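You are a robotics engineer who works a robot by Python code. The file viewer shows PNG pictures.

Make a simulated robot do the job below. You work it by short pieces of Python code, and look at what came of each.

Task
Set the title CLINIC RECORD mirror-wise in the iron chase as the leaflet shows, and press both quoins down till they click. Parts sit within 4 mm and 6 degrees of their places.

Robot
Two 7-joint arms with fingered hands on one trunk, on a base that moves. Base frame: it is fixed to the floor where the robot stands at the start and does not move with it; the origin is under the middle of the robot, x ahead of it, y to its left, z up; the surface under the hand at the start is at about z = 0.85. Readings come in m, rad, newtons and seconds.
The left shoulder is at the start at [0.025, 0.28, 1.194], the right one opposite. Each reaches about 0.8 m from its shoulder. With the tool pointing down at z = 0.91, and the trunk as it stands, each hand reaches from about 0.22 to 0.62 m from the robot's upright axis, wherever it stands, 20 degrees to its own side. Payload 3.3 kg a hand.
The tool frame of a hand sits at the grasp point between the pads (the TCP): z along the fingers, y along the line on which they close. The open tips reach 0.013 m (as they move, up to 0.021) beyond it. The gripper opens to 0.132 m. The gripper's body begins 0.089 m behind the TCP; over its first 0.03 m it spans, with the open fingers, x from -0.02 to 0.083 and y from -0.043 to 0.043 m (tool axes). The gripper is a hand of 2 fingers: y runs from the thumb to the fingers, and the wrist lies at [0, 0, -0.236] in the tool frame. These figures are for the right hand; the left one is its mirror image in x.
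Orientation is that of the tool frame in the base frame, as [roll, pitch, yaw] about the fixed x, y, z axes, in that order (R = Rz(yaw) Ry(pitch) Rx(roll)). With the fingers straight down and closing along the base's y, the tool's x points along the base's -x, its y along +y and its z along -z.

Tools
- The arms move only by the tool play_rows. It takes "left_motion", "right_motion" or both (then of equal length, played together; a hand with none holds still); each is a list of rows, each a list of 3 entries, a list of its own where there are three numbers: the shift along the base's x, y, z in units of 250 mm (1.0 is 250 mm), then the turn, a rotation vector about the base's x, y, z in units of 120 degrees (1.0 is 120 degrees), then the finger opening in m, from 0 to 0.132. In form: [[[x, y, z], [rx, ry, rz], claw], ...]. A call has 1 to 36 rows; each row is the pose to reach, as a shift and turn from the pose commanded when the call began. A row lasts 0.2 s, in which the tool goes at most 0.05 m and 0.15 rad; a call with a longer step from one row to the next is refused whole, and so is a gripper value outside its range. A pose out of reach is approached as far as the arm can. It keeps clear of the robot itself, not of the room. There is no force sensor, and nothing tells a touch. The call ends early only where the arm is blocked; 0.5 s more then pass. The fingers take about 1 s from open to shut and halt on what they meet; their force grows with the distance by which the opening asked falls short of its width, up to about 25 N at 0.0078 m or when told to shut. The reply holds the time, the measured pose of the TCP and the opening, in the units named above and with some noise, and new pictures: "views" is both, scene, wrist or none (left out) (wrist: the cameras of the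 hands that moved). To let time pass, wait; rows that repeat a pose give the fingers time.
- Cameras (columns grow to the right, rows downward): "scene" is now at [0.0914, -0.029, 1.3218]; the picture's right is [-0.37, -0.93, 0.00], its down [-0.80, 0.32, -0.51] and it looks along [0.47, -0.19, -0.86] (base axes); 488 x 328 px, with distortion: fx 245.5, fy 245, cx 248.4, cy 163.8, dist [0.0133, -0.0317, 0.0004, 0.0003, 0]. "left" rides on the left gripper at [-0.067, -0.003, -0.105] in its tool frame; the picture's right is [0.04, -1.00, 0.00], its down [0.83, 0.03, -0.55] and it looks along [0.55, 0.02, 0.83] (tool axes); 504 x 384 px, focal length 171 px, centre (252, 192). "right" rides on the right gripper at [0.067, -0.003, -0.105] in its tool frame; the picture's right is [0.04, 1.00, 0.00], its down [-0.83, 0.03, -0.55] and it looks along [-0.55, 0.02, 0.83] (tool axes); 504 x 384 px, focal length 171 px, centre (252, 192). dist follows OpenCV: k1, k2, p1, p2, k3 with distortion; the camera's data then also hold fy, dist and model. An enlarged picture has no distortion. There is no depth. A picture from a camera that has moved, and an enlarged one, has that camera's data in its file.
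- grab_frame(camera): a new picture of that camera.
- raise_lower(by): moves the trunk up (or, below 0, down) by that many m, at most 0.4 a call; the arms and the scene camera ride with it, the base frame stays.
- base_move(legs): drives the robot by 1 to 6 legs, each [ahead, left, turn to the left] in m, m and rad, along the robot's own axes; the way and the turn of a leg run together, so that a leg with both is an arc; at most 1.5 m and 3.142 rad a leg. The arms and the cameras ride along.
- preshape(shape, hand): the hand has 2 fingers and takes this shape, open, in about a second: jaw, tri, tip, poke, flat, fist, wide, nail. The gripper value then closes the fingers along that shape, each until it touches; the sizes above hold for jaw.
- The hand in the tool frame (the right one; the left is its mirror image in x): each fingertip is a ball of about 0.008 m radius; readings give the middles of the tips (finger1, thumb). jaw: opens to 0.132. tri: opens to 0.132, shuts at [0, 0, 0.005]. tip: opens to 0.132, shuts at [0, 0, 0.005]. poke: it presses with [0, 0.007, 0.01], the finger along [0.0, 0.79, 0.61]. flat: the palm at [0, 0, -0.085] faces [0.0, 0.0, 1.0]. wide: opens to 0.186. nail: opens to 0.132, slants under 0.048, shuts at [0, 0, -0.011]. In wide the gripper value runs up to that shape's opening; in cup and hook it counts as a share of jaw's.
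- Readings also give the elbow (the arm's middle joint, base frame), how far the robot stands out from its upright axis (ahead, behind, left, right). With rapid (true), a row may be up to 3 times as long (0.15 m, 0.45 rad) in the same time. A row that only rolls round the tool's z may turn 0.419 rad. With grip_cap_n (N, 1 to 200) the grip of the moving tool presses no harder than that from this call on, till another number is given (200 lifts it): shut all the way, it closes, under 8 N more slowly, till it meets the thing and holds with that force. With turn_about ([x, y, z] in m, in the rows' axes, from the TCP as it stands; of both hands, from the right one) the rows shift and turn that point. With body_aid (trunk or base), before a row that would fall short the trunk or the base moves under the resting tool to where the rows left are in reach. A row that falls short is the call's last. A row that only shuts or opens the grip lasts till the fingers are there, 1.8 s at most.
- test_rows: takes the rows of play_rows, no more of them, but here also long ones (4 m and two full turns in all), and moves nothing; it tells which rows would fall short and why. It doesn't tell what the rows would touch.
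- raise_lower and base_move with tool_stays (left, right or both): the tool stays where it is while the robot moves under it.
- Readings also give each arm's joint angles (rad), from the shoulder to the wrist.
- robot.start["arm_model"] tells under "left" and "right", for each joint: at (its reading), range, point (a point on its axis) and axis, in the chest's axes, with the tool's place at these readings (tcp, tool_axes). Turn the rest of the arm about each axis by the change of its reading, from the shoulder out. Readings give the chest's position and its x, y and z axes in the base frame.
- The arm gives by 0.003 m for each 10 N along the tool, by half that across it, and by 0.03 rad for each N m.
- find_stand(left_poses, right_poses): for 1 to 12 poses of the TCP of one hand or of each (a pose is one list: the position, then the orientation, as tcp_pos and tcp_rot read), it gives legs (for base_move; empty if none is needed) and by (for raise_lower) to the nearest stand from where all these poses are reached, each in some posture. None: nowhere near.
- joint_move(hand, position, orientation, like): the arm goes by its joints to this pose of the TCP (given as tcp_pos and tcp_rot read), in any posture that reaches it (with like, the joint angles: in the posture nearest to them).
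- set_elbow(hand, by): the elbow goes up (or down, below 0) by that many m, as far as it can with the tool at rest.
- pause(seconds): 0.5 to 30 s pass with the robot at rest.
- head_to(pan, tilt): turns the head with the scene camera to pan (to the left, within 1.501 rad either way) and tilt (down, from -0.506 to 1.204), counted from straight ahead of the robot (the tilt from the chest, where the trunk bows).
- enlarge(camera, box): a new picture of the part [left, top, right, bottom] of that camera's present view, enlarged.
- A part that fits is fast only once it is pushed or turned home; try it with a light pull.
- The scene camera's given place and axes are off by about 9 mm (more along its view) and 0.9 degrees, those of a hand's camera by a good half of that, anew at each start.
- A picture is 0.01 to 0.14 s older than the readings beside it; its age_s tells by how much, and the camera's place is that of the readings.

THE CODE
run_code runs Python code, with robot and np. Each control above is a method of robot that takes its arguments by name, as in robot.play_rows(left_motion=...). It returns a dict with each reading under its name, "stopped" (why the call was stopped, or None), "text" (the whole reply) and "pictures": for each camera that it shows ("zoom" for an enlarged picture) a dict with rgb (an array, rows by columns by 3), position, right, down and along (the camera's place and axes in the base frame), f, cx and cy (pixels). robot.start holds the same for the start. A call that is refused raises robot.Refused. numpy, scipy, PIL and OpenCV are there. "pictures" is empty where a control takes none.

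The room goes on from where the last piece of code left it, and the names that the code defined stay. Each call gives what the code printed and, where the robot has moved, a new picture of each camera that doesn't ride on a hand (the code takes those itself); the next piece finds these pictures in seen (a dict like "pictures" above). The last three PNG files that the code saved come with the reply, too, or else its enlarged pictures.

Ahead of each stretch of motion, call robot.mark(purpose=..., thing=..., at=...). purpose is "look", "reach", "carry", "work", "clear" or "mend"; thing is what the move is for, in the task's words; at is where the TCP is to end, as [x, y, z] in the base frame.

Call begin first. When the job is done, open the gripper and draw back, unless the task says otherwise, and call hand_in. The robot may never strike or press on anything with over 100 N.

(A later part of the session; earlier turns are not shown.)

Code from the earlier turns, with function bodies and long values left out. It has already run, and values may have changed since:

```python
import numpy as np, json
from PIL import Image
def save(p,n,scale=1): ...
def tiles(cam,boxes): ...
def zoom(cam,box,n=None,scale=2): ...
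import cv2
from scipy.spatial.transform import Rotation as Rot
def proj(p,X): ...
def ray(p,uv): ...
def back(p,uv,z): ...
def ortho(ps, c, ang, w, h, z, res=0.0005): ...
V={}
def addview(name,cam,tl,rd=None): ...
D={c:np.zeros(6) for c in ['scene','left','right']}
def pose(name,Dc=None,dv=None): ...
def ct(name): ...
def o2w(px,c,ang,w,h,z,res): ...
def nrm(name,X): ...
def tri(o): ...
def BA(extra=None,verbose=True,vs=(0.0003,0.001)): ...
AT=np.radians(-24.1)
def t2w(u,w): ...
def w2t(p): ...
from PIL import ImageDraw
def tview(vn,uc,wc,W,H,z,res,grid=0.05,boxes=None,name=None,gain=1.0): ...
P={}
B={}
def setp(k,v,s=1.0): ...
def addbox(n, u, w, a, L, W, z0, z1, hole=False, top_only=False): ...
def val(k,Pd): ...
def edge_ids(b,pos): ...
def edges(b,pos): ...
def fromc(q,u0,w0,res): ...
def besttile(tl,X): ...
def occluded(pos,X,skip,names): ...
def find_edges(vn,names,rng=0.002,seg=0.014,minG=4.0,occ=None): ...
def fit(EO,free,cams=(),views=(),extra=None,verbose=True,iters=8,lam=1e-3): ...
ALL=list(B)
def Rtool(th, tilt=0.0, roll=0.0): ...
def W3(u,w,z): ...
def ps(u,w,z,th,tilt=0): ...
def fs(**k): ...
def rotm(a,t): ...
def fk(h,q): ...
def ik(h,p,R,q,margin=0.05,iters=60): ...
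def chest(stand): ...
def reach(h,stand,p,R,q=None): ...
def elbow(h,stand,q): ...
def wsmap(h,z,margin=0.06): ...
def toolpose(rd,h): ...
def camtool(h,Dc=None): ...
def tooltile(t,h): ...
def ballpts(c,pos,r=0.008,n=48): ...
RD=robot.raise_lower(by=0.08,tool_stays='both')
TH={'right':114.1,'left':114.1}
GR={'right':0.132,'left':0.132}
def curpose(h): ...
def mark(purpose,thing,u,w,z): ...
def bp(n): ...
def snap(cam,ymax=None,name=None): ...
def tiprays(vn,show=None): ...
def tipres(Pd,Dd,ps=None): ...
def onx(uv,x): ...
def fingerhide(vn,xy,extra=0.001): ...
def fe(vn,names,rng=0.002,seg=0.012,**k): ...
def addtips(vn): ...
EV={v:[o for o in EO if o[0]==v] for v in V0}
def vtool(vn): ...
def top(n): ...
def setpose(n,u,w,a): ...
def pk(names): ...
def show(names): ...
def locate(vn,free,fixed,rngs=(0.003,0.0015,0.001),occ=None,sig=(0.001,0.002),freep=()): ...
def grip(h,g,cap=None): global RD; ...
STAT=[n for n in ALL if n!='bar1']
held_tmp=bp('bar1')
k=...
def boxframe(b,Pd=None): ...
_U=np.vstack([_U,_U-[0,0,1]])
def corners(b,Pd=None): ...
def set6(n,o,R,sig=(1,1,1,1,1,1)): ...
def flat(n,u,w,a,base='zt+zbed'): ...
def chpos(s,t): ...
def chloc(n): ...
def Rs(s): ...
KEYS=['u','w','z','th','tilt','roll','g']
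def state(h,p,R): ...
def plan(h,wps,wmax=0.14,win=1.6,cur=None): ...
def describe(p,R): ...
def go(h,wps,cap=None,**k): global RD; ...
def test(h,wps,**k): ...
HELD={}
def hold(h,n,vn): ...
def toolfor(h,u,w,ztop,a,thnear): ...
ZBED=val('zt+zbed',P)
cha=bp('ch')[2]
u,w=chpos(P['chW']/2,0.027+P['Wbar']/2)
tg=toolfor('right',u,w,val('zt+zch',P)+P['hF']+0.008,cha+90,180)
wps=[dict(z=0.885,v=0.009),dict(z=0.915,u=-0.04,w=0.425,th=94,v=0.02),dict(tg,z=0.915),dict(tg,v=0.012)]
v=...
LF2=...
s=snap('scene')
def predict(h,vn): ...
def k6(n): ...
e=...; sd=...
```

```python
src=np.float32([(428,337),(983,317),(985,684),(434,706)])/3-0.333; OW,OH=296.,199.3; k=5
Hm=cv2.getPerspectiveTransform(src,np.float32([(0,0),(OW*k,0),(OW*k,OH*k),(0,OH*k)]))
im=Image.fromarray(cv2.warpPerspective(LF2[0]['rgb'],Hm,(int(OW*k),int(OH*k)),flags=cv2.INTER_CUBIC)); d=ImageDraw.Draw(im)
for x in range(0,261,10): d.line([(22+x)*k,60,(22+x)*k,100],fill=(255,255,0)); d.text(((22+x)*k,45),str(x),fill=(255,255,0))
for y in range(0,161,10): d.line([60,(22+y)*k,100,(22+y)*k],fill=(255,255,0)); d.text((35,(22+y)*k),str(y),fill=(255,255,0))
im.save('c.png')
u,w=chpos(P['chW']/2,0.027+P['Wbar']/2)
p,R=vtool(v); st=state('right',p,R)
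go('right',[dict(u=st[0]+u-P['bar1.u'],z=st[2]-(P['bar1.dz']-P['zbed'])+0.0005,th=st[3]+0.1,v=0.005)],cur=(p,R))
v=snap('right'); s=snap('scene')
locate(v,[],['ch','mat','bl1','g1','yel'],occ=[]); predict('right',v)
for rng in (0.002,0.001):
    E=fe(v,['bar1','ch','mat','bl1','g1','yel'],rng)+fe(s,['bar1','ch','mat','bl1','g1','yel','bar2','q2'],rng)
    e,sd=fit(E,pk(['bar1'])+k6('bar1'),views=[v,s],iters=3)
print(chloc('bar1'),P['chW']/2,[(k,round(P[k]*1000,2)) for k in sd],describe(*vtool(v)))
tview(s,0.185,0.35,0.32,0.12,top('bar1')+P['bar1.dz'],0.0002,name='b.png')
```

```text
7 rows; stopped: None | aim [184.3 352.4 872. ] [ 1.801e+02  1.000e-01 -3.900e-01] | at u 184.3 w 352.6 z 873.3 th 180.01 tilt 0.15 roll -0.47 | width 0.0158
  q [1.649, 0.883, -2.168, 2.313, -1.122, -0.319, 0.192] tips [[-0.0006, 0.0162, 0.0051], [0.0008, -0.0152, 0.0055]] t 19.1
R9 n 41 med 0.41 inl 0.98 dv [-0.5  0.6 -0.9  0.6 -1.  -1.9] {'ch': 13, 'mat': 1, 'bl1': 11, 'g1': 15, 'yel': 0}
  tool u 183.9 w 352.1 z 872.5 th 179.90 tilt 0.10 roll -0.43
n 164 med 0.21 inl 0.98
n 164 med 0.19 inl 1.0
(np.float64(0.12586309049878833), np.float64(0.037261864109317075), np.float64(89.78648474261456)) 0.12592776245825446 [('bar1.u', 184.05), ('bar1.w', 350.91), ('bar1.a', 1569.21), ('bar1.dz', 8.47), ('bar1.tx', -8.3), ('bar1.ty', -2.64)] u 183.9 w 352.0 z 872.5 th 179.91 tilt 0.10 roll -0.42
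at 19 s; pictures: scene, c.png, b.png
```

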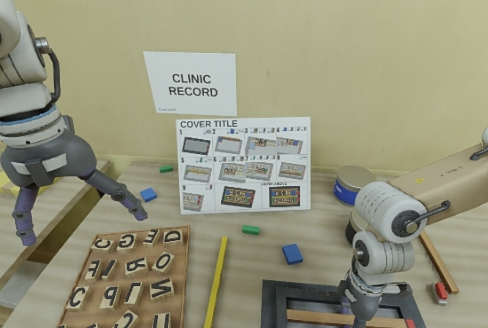

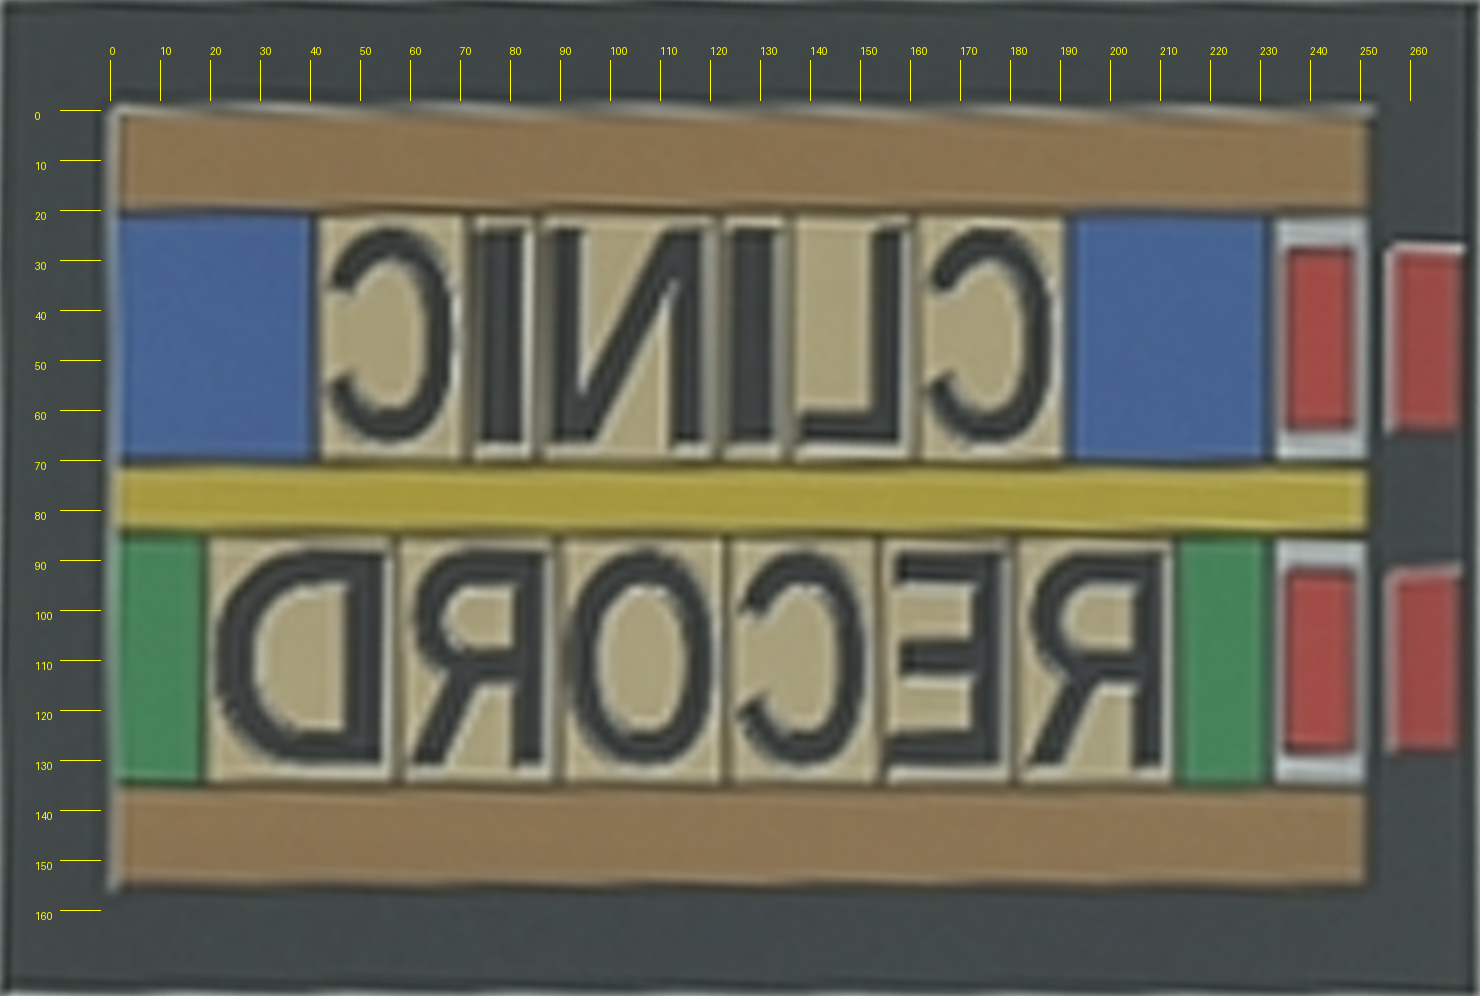

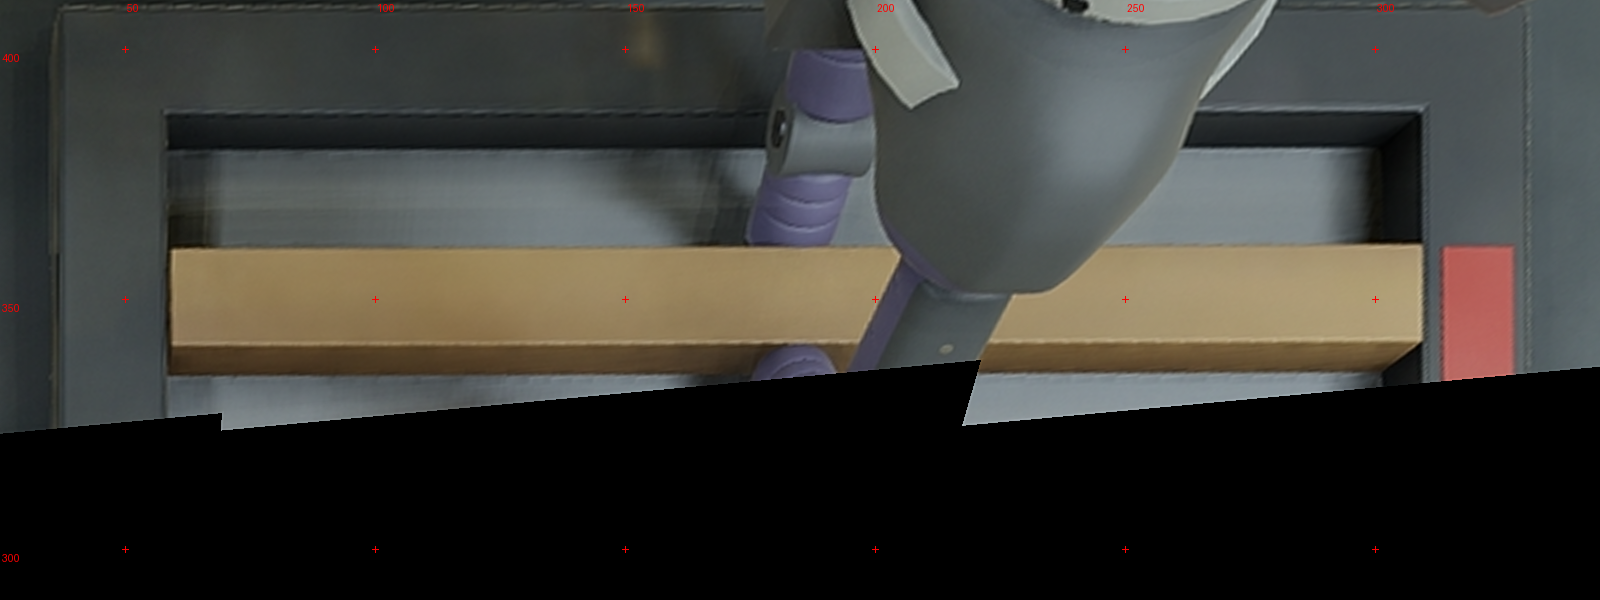

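```python
def byball(u,w,z,th,roll,g,side=1,tilt=0.):
    R=Rtool(np.radians(th),np.radians(tilt),np.radians(roll)); p=W3(u,w,z)-R@np.array([0,side*(g/2+0.0082),0.0052]); uu,ww=w2t(p)
    return dict(u=float(uu),w=float(ww),z=float(p[2]),th=th,tilt=tilt,roll=roll,g=g)
g=0.025; s0,t0,_=chloc('bar1'); u,w=chpos(s0,t0+P['Wbar']/2+0.011); u2,w2=chpos(s0,P['Wbar']+0.0075)
wps=[dict(byball(u,w,ZBED+0.0125,180.1,18,g),v=0.01),dict(byball(u2,w2,ZBED+0.0125,180.1,18,g),v=0.007)]
test('right',wps,cur=vtool(v))
```

```text
9 rows: every row is in reach
at 19 s; pictures: scene
```

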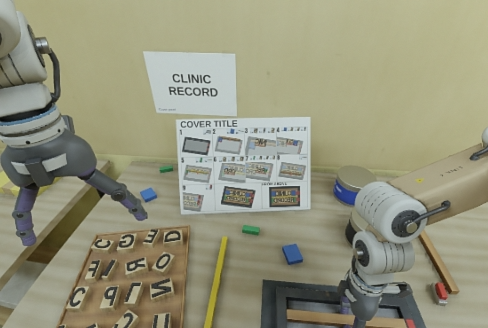

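```python
cur=vtool(v); grip('right',g)
mark('work','top bar',wps[-1]['u'],wps[-1]['w'],wps[-1]['z'])
go('right',wps,cur=cur)
v=snap('right'); s=snap('scene')
flat('bar1',*chpos(P['chW']/2,P['Wbar']/2+0.0005),cha+90)
locate(v,['bar1'],['ch','mat','bl1','g1','yel'],occ=[]); print(chloc('bar1'))
locate(s,['bar1'],['ch','mat','bl1','g1','yel','bar2'],occ=[]); print(chloc('bar1'))
tview(s,0.185,0.35,0.32,0.12,top('bar1'),0.0002,name='b.png')
save(robot.grab_frame(camera='right')['pictures']['right'],'a.png',2)
```

```text
grip 0.025 -> 0.0237 [[0.0003, 0.0204, 0.0048], [0.0, -0.0208, 0.0055]] dt 0.9 None | u 183.9 w 352.8 z 872.9 th 180.03 tilt 0.15 roll -0.46
9 rows; stopped: None | aim [184.  379.4 881.2] [180.1   0.   18. ] | at u 183.9 w 380.0 z 882.4 th 180.57 tilt 0.00 roll 18.09 | width 0.0237
  q [1.723, 0.625, -2.419, 2.464, -1.136, -0.763, 0.581] tips [[0.0, 0.0211, 0.0045], [-0.0006, -0.0216, 0.0054]] t 22.2
R11 n 32 med 0.25 inl 1.0 dv [ 0.6  0.7 -0.8 -1.  -0.7  0.4] {'bar1': 12, 'ch': 13, 'mat': 3, 'bl1': 0, 'g1': 0, 'yel': 4}
  bar1 [183.65, 378.35, 90.14]
  tool u 183.1 w 380.3 z 881.6 th 180.59 tilt 0.04 roll 18.15
(np.float64(0.12552882409065505), np.float64(0.009820054738156406), np.float64(-89.98302390350528))
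S12 n 101 med 0.16 inl 0.97 dv [ 0.7  0.1 -0.  -0.2  0.5 -0. ] {'bar1': 18, 'ch': 8, 'mat': 8, 'bl1': 21, 'g1': 16, 'yel': 11, 'bar2': 16}
  bar1 [183.74, 378.0, 90.05]
(np.float64(0.1256153399228602), np.float64(0.010169714598906934), np.float64(89.93109963194183))
at 22 s; pictures: scene, b.png, a.png
```

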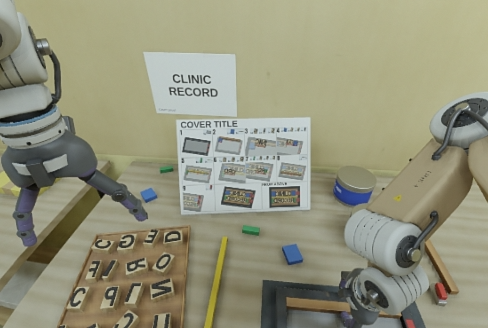

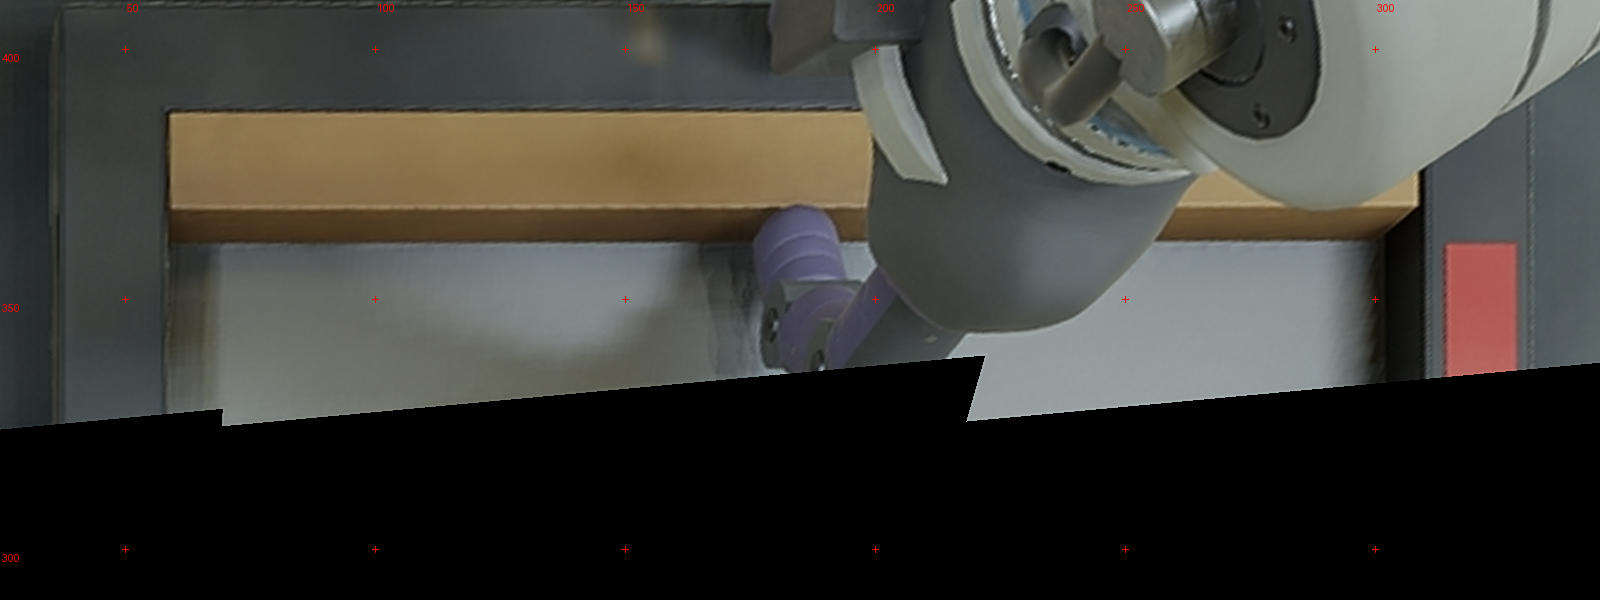

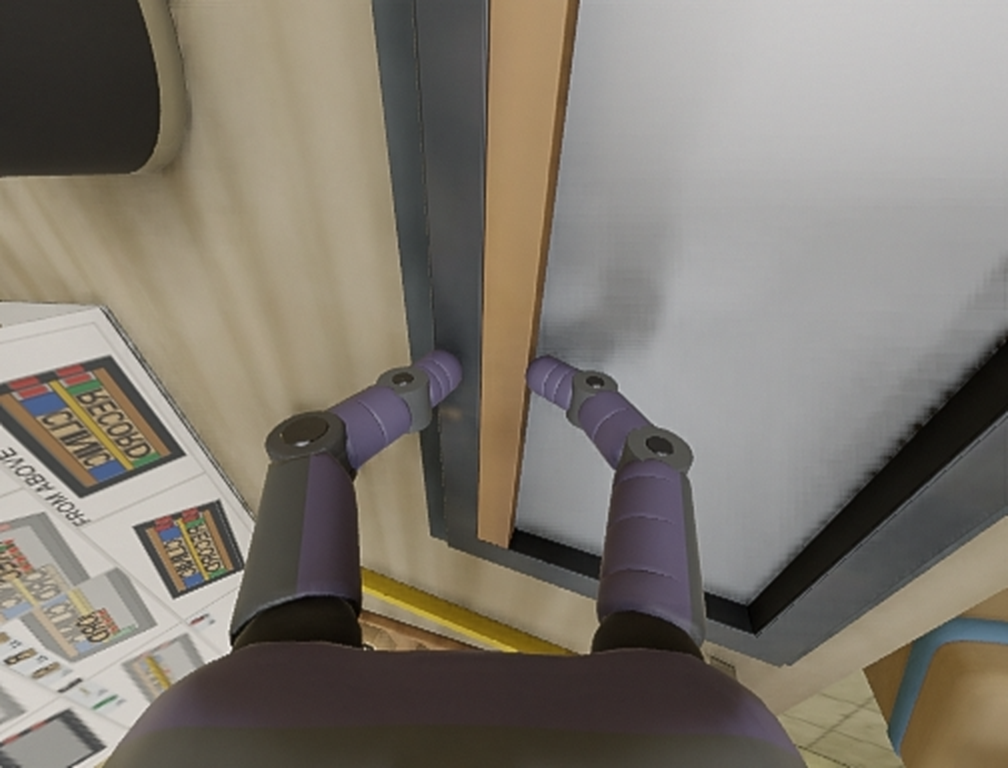

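```python
PLACED=['bar1']
cur=vtool('R11')
u,w,a=bp('bl1'); zt_=top('bl1'); st=state('right',*cur)
wps=[dict(z=0.905,w=st[1]-0.002,roll=13,v=0.014),dict(u=u,w=w,z=zt_+0.045,th=180+a,tilt=0,roll=0,g=0.062),dict(z=zt_+0.026,v=0.015)]
mark('reach','blue spacer',u,w,zt_+0.001)
go('right',wps,cur=cur)
v=snap('right')
E=locate(v,['bl1'],['ch','mat','g1','yel','bar1','D','O','N','E'],occ=[])
save(robot.grab_frame(camera='right')['pictures']['right'],'a.png',2)
```

```text
9 rows; stopped: None | aim [ 81.2 511.8 891.2] [198.46   0.     0.  ] | at u 82.9 w 511.2 z 891.7 th 198.39 tilt -0.18 roll 0.09 | width 0.0618
  q [1.696, 0.508, -2.138, 1.482, -1.065, 0.143, -0.489] tips [[-0.0007, 0.0395, 0.0042], [0.0004, -0.04, 0.0045]] t 24.9
R13 n 50 med 0.42 inl 0.96 dv [ 0.2  0.5 -0.  -1.5 -0.4 -1.3] {'bl1': 18, 'ch': 12, 'mat': 7, 'g1': 0, 'yel': 7, 'bar1': 2, 'D': 0, 'O': 2, 'N': 0, 'E': 0}
  bl1 [81.05, 511.27, 18.47]
  tool u 82.4 w 511.4 z 891.6 th 198.31 tilt -0.09 roll 0.12
at 25 s; pictures: scene, a.png
```

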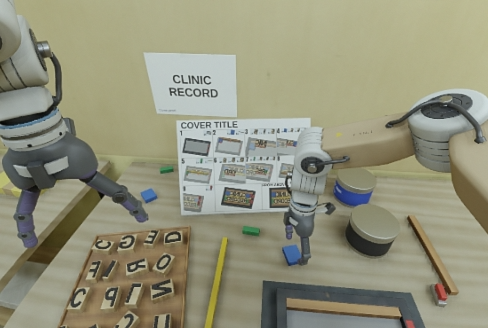

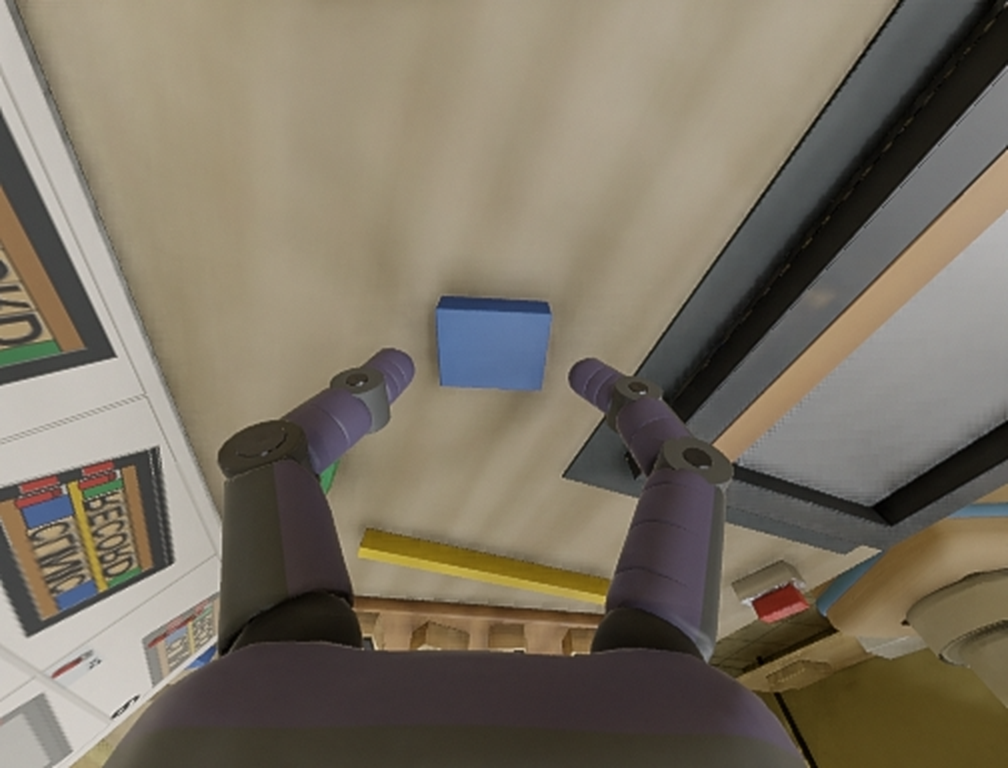

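```python
keep=bp('bar1'); B['bar1o']=dict(B['bar1b'],u='bar1o.u',w='bar1o.w',a='bar1o.a'); setpose('bar1o',-0.0238,0.385,0.25)
for k in EV: EV[k]=[(o[0],'bar1o')+o[2:] if o[1]=='bar1' else o for o in EV[k]]
for vn in ('R7','R9','R11','R13'):
    V[vn]['sig']=[.0004]*3+[.001]*3; EV[vn]=fe(vn,['ch','mat','bl1','g1','yel','q1']+(['bar1'] if vn in('R11','R13') else []),0.001,seg=0.008,occ=[])
addtips('R13')
def refit():
    used={o[1] for l in EV.values() for o in l}
    fr=[k for k in P if '.' not in k or (k.split('.')[0] in used and k[-2:] in ('.u','.w','.a'))]
    e,sd=fit(sum(EV.values(),[]),fr,cams=list(D),views=list(EV),extra=tipres,iters=3)
    print({k:round(v*1000,2) for k,v in P.items() if '.' not in k},sd['zt']); k=0
    for vn in EV: print(vn,np.round(V[vn]['d']*1000,1),round(np.median(np.abs(e[k:k+len(EV[vn])])),2)); k+=len(EV[vn])
refit(); show(['ch','bl1','bar1'])
ZBED=val('zt+zbed',P); cha=bp('ch')[2]
locate(v,['bl1'],['ch','mat','g1','yel','bar1'],occ=[],rngs=(0.001,))
u,w,a=bp('bl1'); z=top('bl1')+0.0005
go('right',[dict(u=u,w=w,z=z+0.012,th=180+a,tilt=0,roll=0,v=0.009),dict(z=z,v=0.007)],cur=vtool(v))
grip('right',0.0,cap=6)
v=snap('right'); E=locate(v,['bl1'],['ch','mat','g1','yel','bar1'],occ=[]); hold('right','bl1',v)
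zoom('right',[189,140,315,236],'b.png',2)
```

```text
n 2456 med 0.28 inl 0.96
scene [  7.3   0.9 -18.2   1.4   5.6  -5.3] +- [0.5 0.5 0.6 0.7 1.  0.9]
left [-0.4 -0.8  5.9 -6.5  0.3 -5.2] +- [0.3 0.4 0.6 1.1 1.2 1.3]
right [ 5.  -2.  -9.3 -2.9 -0.2 -8. ] +- [0.2 0.3 0.5 0.4 0.7 0.9]
{'zt': 850.15, 'ztray': 3.9, 'hL': 20.98, 'hF': 15.37, 'LL': 49.43, 'LS': 49.41, 'Lbar': 249.28, 'zmat': 1.79, 'zbed': 7.4, 'zch': 22.33, 'hQ': 15.63, 'hB': 29.0, 'WC': 29.76, 'WG': 40.63, 'WE': 26.89, 'WD': 38.12, 'WF': 22.64, 'WI': 13.71, 'WR': 31.53, 'WO': 33.8, 'WP': 28.69, 'WL': 25.13, 'WN': 35.97, 'WU': 34.9, 'Wg': 18.45, 'Wbl': 40.01, 'Wy': 13.36, 'Wbar': 19.28, 'LQ': 48.75, 'WQ': 17.77, 'chH': 155.4, 'chW': 251.67, 'matH': 250.94, 'matW': 361.41, 'rtip': 8.29} 0.0005218656860457681
T0 [-0.2  0.   0.3 -0.1  0.  -0.3] 0.21
T1 [ 0.1 -0.1 -0.1  0.1 -0.1  0.2] 0.21
R0 [-0.2  0.1  0.7  0.3  1.4 -0.6] 0.32
L0 [ 0.3 -1.  -0.3 -0.8 -0.1  0.7] 0.28
R2 [-0.   0.1  0.9  0.1  0.1  1. ] 0.37
S1 [ 0.2  0.1 -0.  -0.2  0.1  0.1] 0.22
R3 [-0.3  0.1 -0.2 -0.9 -0.8  0.4] 0.54
R5 [-0.2  0.5 -0.1  1.2  0.2  0.6] 0.51
R7 [-0.2 -0.3 -0.4  0.9 -0.4 -0.2] 0.26
R9 [-0.5  0.3 -0.4  0.5 -0.5 -0.5] 0.35
R11 [ 0.4  0.2 -0.4 -0.5 -0.4  0.2] 0.26
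R13 [ 0.6  0.1  0.3 -0.7  0.3 -0.7] 0.38
  ch [184.15, 310.57, 0.11]
  bl1 [81.15, 511.66, 18.43]
  bar1 [183.9, 378.35, 90.13]
R13 n 49 med 0.35 inl 0.96 dv [ 0.   0.4 -0.2  0.4 -0.1 -0.9] {'bl1': 18, 'ch': 12, 'mat': 7, 'g1': 0, 'yel': 8, 'bar1': 2}
  bl1 [81.14, 511.01, 18.45]
  tool u 82.5 w 511.1 z 891.5 th 198.34 tilt -0.20 roll 0.09
5 rows; stopped: None | aim [ 81.1 511.  866. ] [198.45   0.     0.  ] | at u 82.6 w 512.6 z 865.6 th 198.30 tilt 0.22 roll -0.12 | width 0.0618
  q [1.634, 0.478, -2.15, 1.426, -1.028, 0.12, -0.506] tips [[-0.0007, 0.0395, 0.0042], [0.0004, -0.04, 0.0045]] t 26.1
grip 0.0 -> 0.0438 [[-0.0006, 0.03, 0.0048], [0.0001, -0.029, 0.0051]] dt 1.3 None | u 82.6 w 512.6 z 865.8 th 198.27 tilt 0.20 roll -0.12
R14 n 40 med 0.46 inl 0.95 dv [-0.5  0.8  0.9 -1.7  1.   0.7] {'bl1': 14, 'ch': 11, 'mat': 4, 'g1': 0, 'yel': 6, 'bar1': 3}
  bl1 [82.04, 510.78, 18.56]
  tool u 82.3 w 511.7 z 866.5 th 198.31 tilt 0.30 roll -0.17
  in hand [-0.57  0.83  0.99]
at 27 s; pictures: scene, b.png
```

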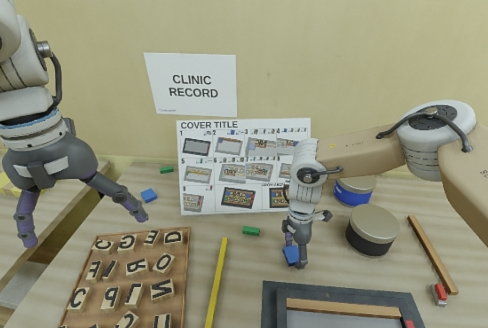

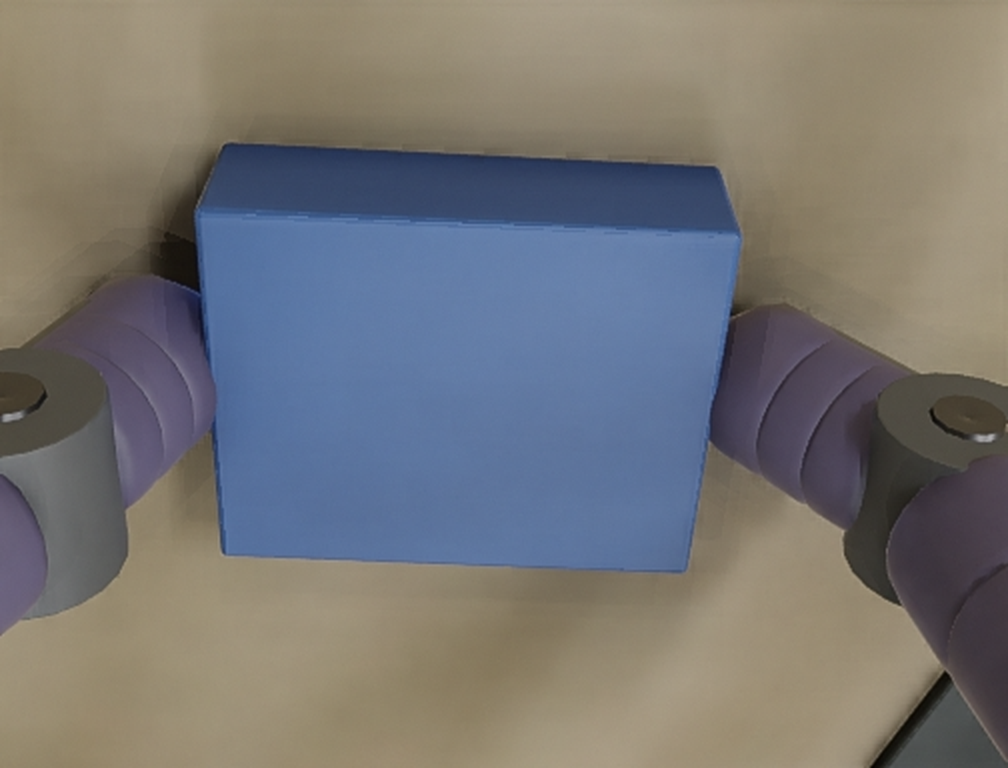

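```python
def hfit(h,vn,fixed,rngs=(0.002,0.001),occ=None):
    n=HELD[h][0]; V[vn]['sig']=[.001]*3+[.002]*3
    for rng in (0.003,0.0015):
        predict(h,vn); E=fe(vn,fixed,rng,seg=0.008,occ=list(fixed)+[n]); fit(E,[],views=[vn],iters=2,verbose=False)
    predict(h,vn)
    for k,s_ in zip(('u','w','a','dz','tx','ty'),(.003,.003,.03,.002,.05,.03)): setp(n+'.'+k,P[n+'.'+k],s_)
    for rng in rngs:
        E=fe(vn,list(fixed)+[n],rng,seg=0.008); e,sd=fit(E,pk([n])+k6(n),views=[vn],iters=3,verbose=False)
    s_,t_,a_=chloc(n); b=B[n]
    print(vn,'n',len(E),'med',round(np.median(np.abs(e)),2),'inl',round(np.mean(np.abs(e)<2),2),'dv',np.round(V[vn]['d']*1000,1),{m:int(sum(1 for o,x in zip(E,e) if o[1]==m and abs(x)<2)) for m in list(fixed)+[n]})
    print('  held',n,'s %.2f t %.2f a %.2f bottom over bed %.2f tx %.2f ty %.2f'%(s_*1e3,t_*1e3,a_,(val(b['z0'],P)+P[n+'.dz']-ZBED)*1e3,np.degrees(P[n+'.tx']),np.degrees(P[n+'.ty'])),'| tool',describe(*vtool(vn)))
    hold(h,n,vn)
T1C=0.0199+0.0003+P['LS']/2
u,w=chpos(0.0205+0.0028,T1C+0.0235)
tg=toolfor('right',u,w,ZBED+P['hF']+0.019,cha,180); print(tg)
mark('carry','blue spacer',u,w,ZBED+P['hF'])
go('right',[dict(z=0.888,v=0.011),dict(z=0.905,w=0.48,th=195,v=0.025),dict(tg,z=0.905),dict(tg,v=0.008)],cur=vtool(v),cap=4)
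v=snap('right'); hfit('right',v,['ch','mat','bar1','yel','q1'])
tview(v,0.1,0.33,0.2,0.16,top('bl1')+P['bl1.dz'],0.0002,boxes=['bl1','ch','bar1'],name='a.png')
```

```text
{'u': 0.08217093811900024, 'w': 0.3204950973558431, 'z': 0.8929021908520844, 'th': 179.8600301639692, 'tilt': 0.3022520055159653, 'roll': -0.17225001966319992}
11 rows; stopped: None | aim [ 82.2 320.5 892.9] [ 1.7986e+02  3.0000e-01 -1.7000e-01] | at u 81.7 w 319.1 z 893.3 th 179.89 tilt 0.27 roll -0.19 | width 0.0451
  q [1.646, 0.447, -2.037, 2.271, -1.19, -0.227, 0.616] tips [[-0.0006, 0.03, 0.0048], [-0.0009, -0.0313, 0.0044]] t 30.1
R15 n 48 med 0.22 inl 0.98 dv [ 0.7  0.1 -0.9 -0.   2.1  1.8] {'ch': 5, 'mat': 4, 'bar1': 6, 'yel': 10, 'q1': 0, 'bl1': 22}
  held bl1 s 22.89 t 69.52 a -0.23 bottom over bed 19.00 tx 0.75 ty -0.78 | tool u 81.4 w 319.4 z 892.3 th 179.99 tilt 0.32 roll -0.30
  in hand [-0.24  0.83  0.39]
at 30 s; pictures: scene, a.png
```

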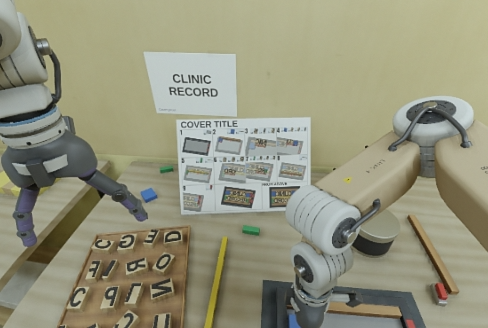

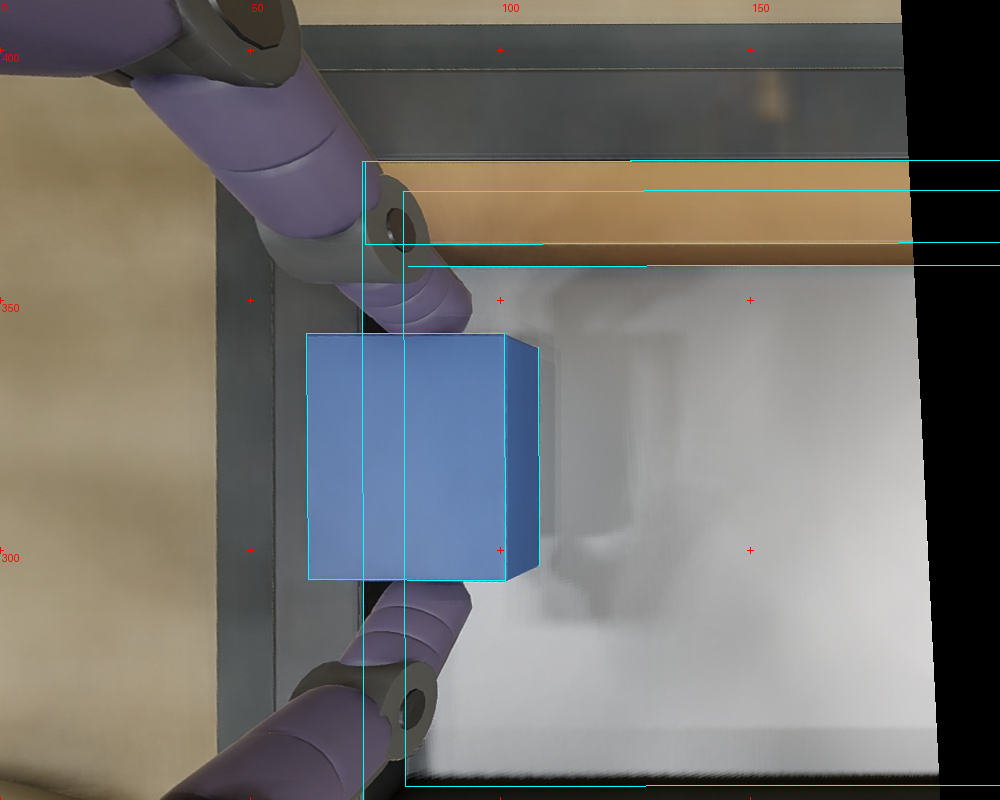

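```python
def setdown(h,vn,s,t,hb,gap=0.0025,thn=180,dth=0):
    n=HELD[h][0]; b=B[n]; ht=val(b['z1'],P)-val(b['z0'],P); a=P[n+'.a']; a=cha+90*round((np.degrees(a)-cha)/90)
    st=state(h,*vtool(vn)); o,Rb,_=boxframe(n); u,w=chpos(s,t); u1,w1=chpos(s+gap,t); du=np.array([u,w])-w2t(o); du1=np.array([u1,w1])-w2t(o); dz=ZBED+hb+ht-o[2]
    th=st[3]+a-np.degrees(P[n+'.a'])+dth
    wps=[dict(u=st[0]+du1[0],w=st[1]+du1[1],z=st[2]+dz*0.35,th=th,v=0.006),dict(z=st[2]+dz+0.002,v=0.006),dict(u=st[0]+du[0],w=st[1]+du[1],z=st[2]+dz,v=0.003,n=1.2)]
    go(h,wps,cur=vtool(vn))
setdown('right',v,0.0203,T1C+0.0235,0.0003)
v=snap('right'); hfit('right',v,['ch','mat','bar1','yel','q1'])
tview(v,0.1,0.33,0.2,0.16,top('bl1')+P['bl1.dz'],0.0002,name='a.png')
```

```text
6 rows; stopped: None | aim [ 78.8 320.5 873.6] [180.23   0.32  -0.3 ] | at u 77.5 w 320.2 z 873.3 th 179.90 tilt 0.26 roll -0.37 | width 0.0451
  q [1.59, 0.433, -2.056, 2.213, -1.171, -0.271, 0.571] tips [[-0.0006, 0.03, 0.0048], [-0.0009, -0.0313, 0.0044]] t 31.7
R16 n 50 med 0.37 inl 1.0 dv [-0.5 -0.8  0.1 -2.   0.6  2.1] {'ch': 6, 'mat': 5, 'bar1': 3, 'yel': 13, 'q1': 0, 'bl1': 23}
  held bl1 s 20.44 t 68.98 a -0.02 bottom over bed 0.08 tx 0.82 ty -0.33 | tool u 78.7 w 320.0 z 873.3 th 180.02 tilt 0.37 roll -0.35
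  in hand [0.04 0.87 0.31]
at 32 s; pictures: scene, a.png
```

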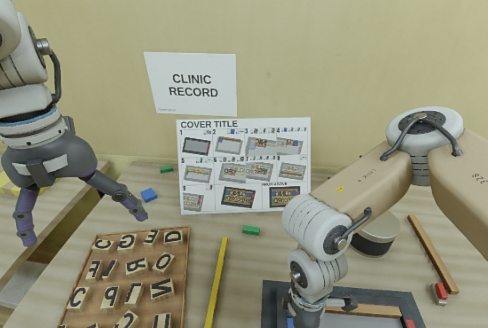

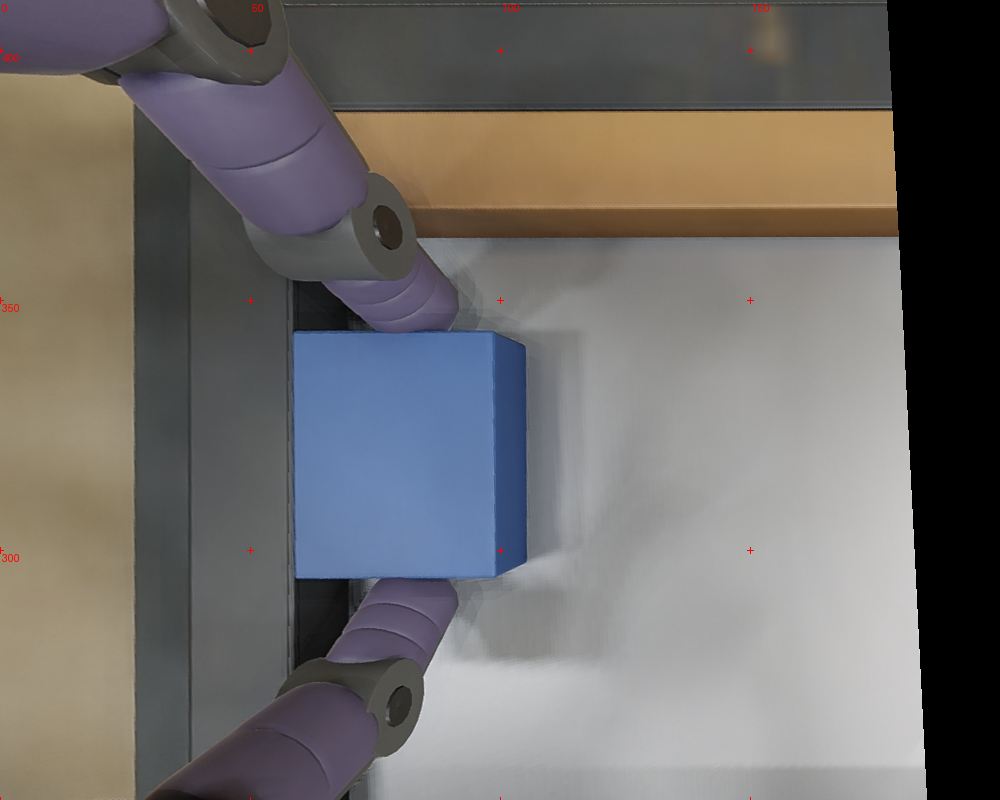

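```python
def slide(h,vn,n,g,roll,tend,zb=0.0123,th=None,ds=0.0,thing=None,tilt=0.):
    cur=vtool(vn); s0,t0,_=chloc(n); Lh=P[B[n]['L']]/2 if n not in ('yel','bar1','bar2') else P[B[n]['W']]/2
    th=state(h,*cur)[3] if th is None else th; side=1 if np.cos(np.radians(th))<0 else -1
    u,w=chpos(s0+ds,t0+Lh+0.0103); u2,w2=chpos(s0+ds,tend+Lh+0.0075)
    wps=[dict(byball(u,w,ZBED+zb,th,roll*side,g,side,tilt),v=0.01),dict(byball(u2,w2,ZBED+zb,th,roll*side,g,side,tilt),v=0.007)]
    if not test(h,wps,cur=cur): return False
    grip(h,g); mark('work',thing or n,wps[-1]['u'],wps[-1]['w'],wps[-1]['z']); go(h,wps,cur=cur)
    flat(n,*chpos(s0,tend),cha+90*round((bp(n)[2]-cha)/90)); return True
slide('right',v,'bl1',0.054,11,T1C-0.0003,thing='blue spacer')
v=snap('right'); locate(v,['bl1'],['ch','mat','bar1','yel','q1']); print(np.round(chloc('bl1'),5))
tview(v,0.1,0.33,0.2,0.16,top('bl1'),0.0002,name='a.png')
```

```text
7 rows: every row is in reach
grip 0.054 -> 0.0527 [[0.0006, 0.0352, 0.006], [-0.0003, -0.0352, 0.0048]] dt 1.0 None | u 76.9 w 320.2 z 873.5 th 179.87 tilt 0.19 roll -0.35
7 rows; stopped: None | aim [ 78.7 344.8 881.7] [180.02   0.    11.  ] | at u 78.0 w 345.9 z 881.7 th 180.14 tilt -0.04 roll 11.41 | width 0.0532
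  q [1.658, 0.293, -2.169, 2.283, -1.215, -0.452, 0.789] tips [[-0.0007, 0.0363, 0.0057], [-0.0003, -0.0352, 0.0048]] t 34.6
R17 n 48 med 0.31 inl 0.96 dv [-0.8 -0.1  0.1 -0.4 -0.4  0.7] {'bl1': 17, 'ch': 6, 'mat': 7, 'bar1': 7, 'yel': 9, 'q1': 0}
  bl1 [79.29, 343.25, 0.33]
  tool u 78.4 w 345.2 z 881.8 th 180.19 tilt -0.03 roll 11.43
[0.02103 0.04482 0.21746]
at 35 s; pictures: scene, a.png
```

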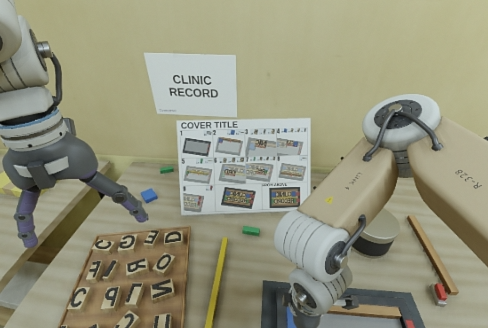

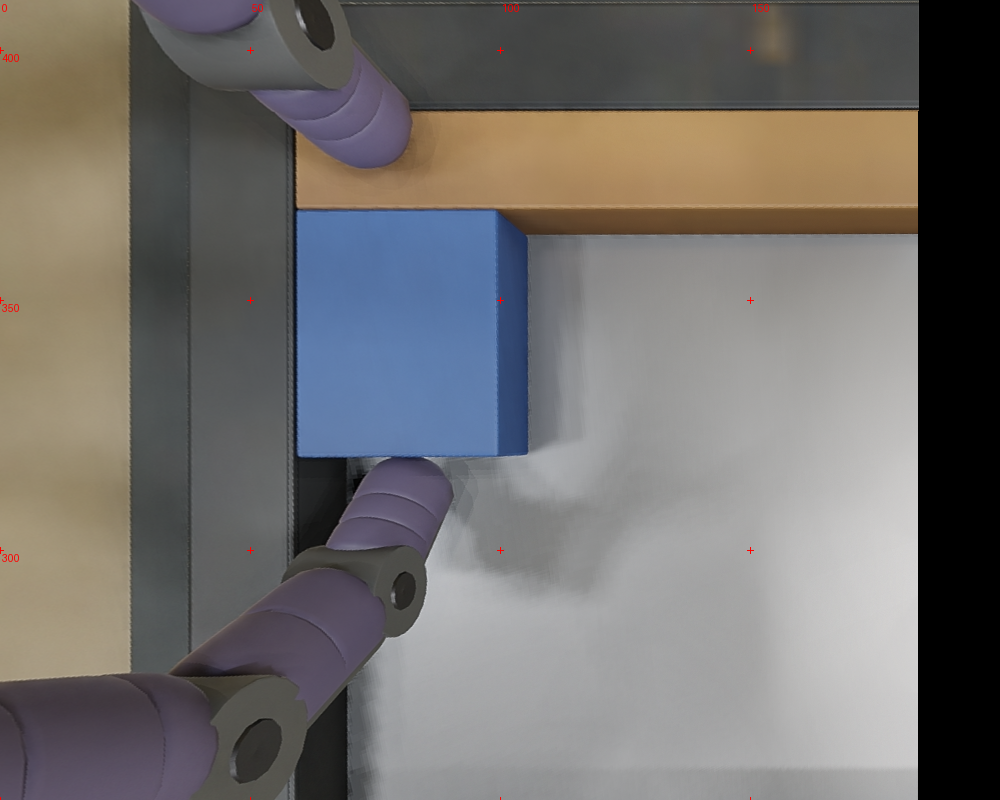

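```python
PLACED.append('bl1')
def trip(obs):
    o={}
    for vn,uv in obs.items():
        t=dict(f=170.7,cx=252,cy=192) if V[vn]['cam']!='scene' else dict(f=245.3,cx=248.4,cy=163.8)
        o[vn]=(np.array([(uv[0]-t['cx'])/t['f'],(uv[1]-t['cy'])/t['f']]),0.002)
    X=tri(o); return X,[np.round(np.linalg.norm(nrm(vn,X)-o[vn][0]),4) for vn in o]
X,e=trip({'R7':(775/2,490/2),'R11':(922/2,632/2)}); print('hip corner',X,w2t(X),e)
for nm,ob in {'TL':{'T1':(172,95),'S1':(176.5,120)},'BL':{'T1':(177.5,197),'S1':(181.5,214.5),'R2':(738/2,571/2)}}.items():
    X,e=trip(ob); print(nm,w2t(X),X[2],e)
def fullimg(vn,f=340):
    pos,R=pose(vn); W,H=1008,768; u,v_=np.meshgrid((np.arange(W)-W/2)/f,(np.arange(H)-H/2)/f); Pp=pos+np.dstack([u,v_,np.ones_like(u)])@R.T
    out=np.zeros((H,W,3),np.uint8)
    for p in ct(vn):
        uv,d=proj(p,Pp); m=(uv[...,0]>0)&(uv[...,0]<p['rgb'].shape[1]-1)&(uv[...,1]>0)&(uv[...,1]<p['rgb'].shape[0]-1)
        out[m]=cv2.remap(p['rgb'],uv[...,0].astype(np.float32),uv[...,1].astype(np.float32),cv2.INTER_LINEAR)[m]
    return Image.fromarray(out)
fullimg('R15').save('a.png'); fullimg('R17').save('b.png')
```

```text
hip corner [ 0.12076898 -0.15179077  0.86304026] [0.08924615 0.17222285] [np.float64(0.0165), np.float64(0.0312)]
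TL [-0.28604081  0.76911545] 1.1176507527979958 [np.float64(0.0001), np.float64(0.0001)]
BL [-0.26532554  0.62469362] 0.8562945488481963 [np.float64(0.0009), np.float64(0.0011), np.float64(0.0041)]
at 35 s; pictures: a.png, b.png
```

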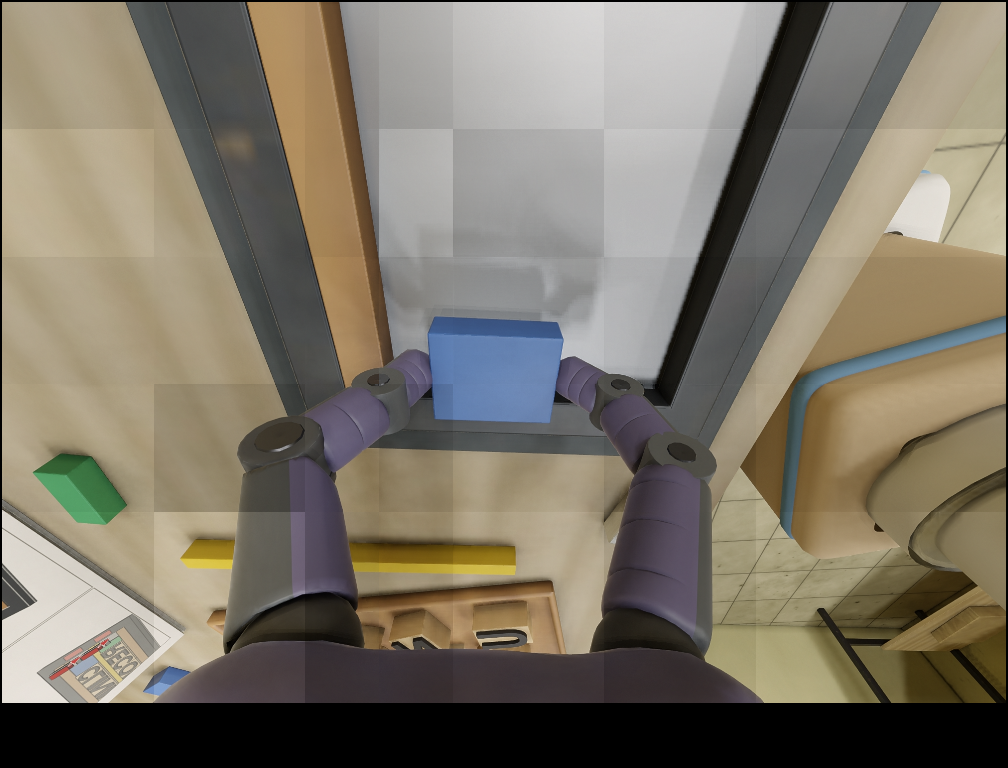

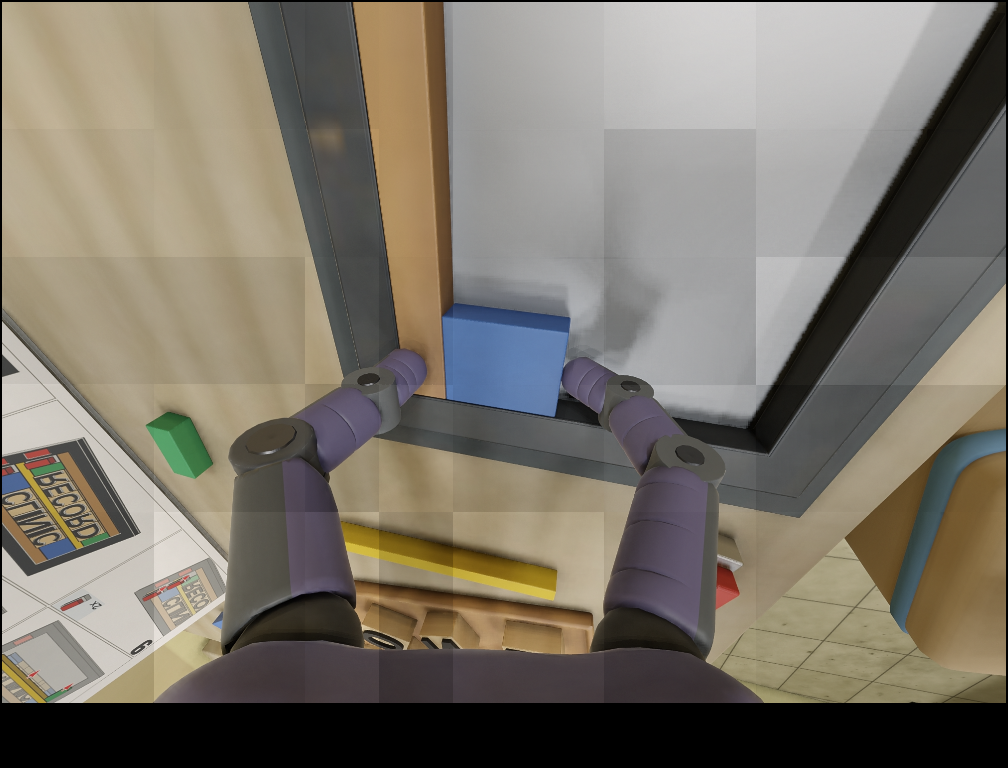

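```python
X,e=trip({'R7':(776/2,490/2),'R15':(803/2,386/2),'R17':(948/2,452/2)}); print('hip front right',np.round(X,3),np.round(w2t(X),3),e)
X,e=trip({'R7':(765/2,583/2),'R15':(787/2,536/2),'R17':(898/2,628/2)}); print('hip front left',np.round(X,3),np.round(w2t(X),3),e)
for vn,uvs in {'R15':[(1000,40),(741,467)],'R17':[(1000,395),(845,538)]}.items():
    pos,R=pose(vn)
    for uv in uvs:
        d=R@np.array([(uv[0]-504)/341,(uv[1]-384)/341,1]); X=pos+d*(0.85-pos[2])/d[2]; print('edge',np.round(w2t(X),3))
im=ortho(ct('L0'),t2w(-0.3,0.1),AT,1.6,1.2,0.0,0.0016); Image.fromarray(im).save('a.png')
im=ortho(ct('R15'),t2w(0,0),AT,2.0,1.6,0.0,0.002); Image.fromarray(im).save('b.png')
print(RD['text'])
```

```text
hip front right [ 0.09  -0.082  0.82 ] [0.039 0.115] [np.float64(0.01), np.float64(0.0069), np.float64(0.0166)]
hip front left [0.079 0.123 0.806] [-0.145  0.022] [np.float64(0.008), np.float64(0.0019), np.float64(0.0153)]
edge [0.195 0.158]
edge [-0.005  0.156]
edge [0.087 0.156]
edge [-0.007  0.157]
clock: 34.6
left_tcp_pos: [0.3957, 0.1085, 1.1642]
left_tcp_rot: [3.14, -0.002, 3.141]
left_width: 0.1321
left_shape: jaw
left_fingertips: [[0.0004, 0.0741, 0.0056], [0.0, -0.0749, 0.0053]]
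left_joint angles: [2.323, 0.058, -1.967, 1.44, -1.347, 0.777, -1.824]
left_elbow: [0.2454, 0.2695, 1.4636]
right_tcp_pos: [0.2823, -0.2122, 0.8812]
right_tcp_rot: [-2.943, 0.002, -1.986]
right_width: 0.0532
right_shape: jaw
right_fingertips: [[-0.0007, 0.0363, 0.0057], [-0.0003, -0.0352, 0.0048]]
right_joint angles: [1.658, 0.293, -2.169, 2.283, -1.215, -0.452, 0.789]
right_elbow: [0.3071, -0.3424, 1.2822]
right joints allow a turn about the tool's z of: [2.269, -3.84]
trunk travel left (down, up): [-0.555, 0.206]
robot x, y, heading: [0.0002, -0.0003, -0.005]
stands out: [0.486, 0.28, 0.343, 0.415]
chest position: [0.0063, -0.0013, 1.2756]
chest axes: [[0.9999, 0.0, -0.0133], [0.0, 1.0, 0.0004], [0.0133, -0.0004, 0.9999]]
head pan, tilt: [-0.33, 0.618]
at 35 s; pictures: a.png, b.png
```

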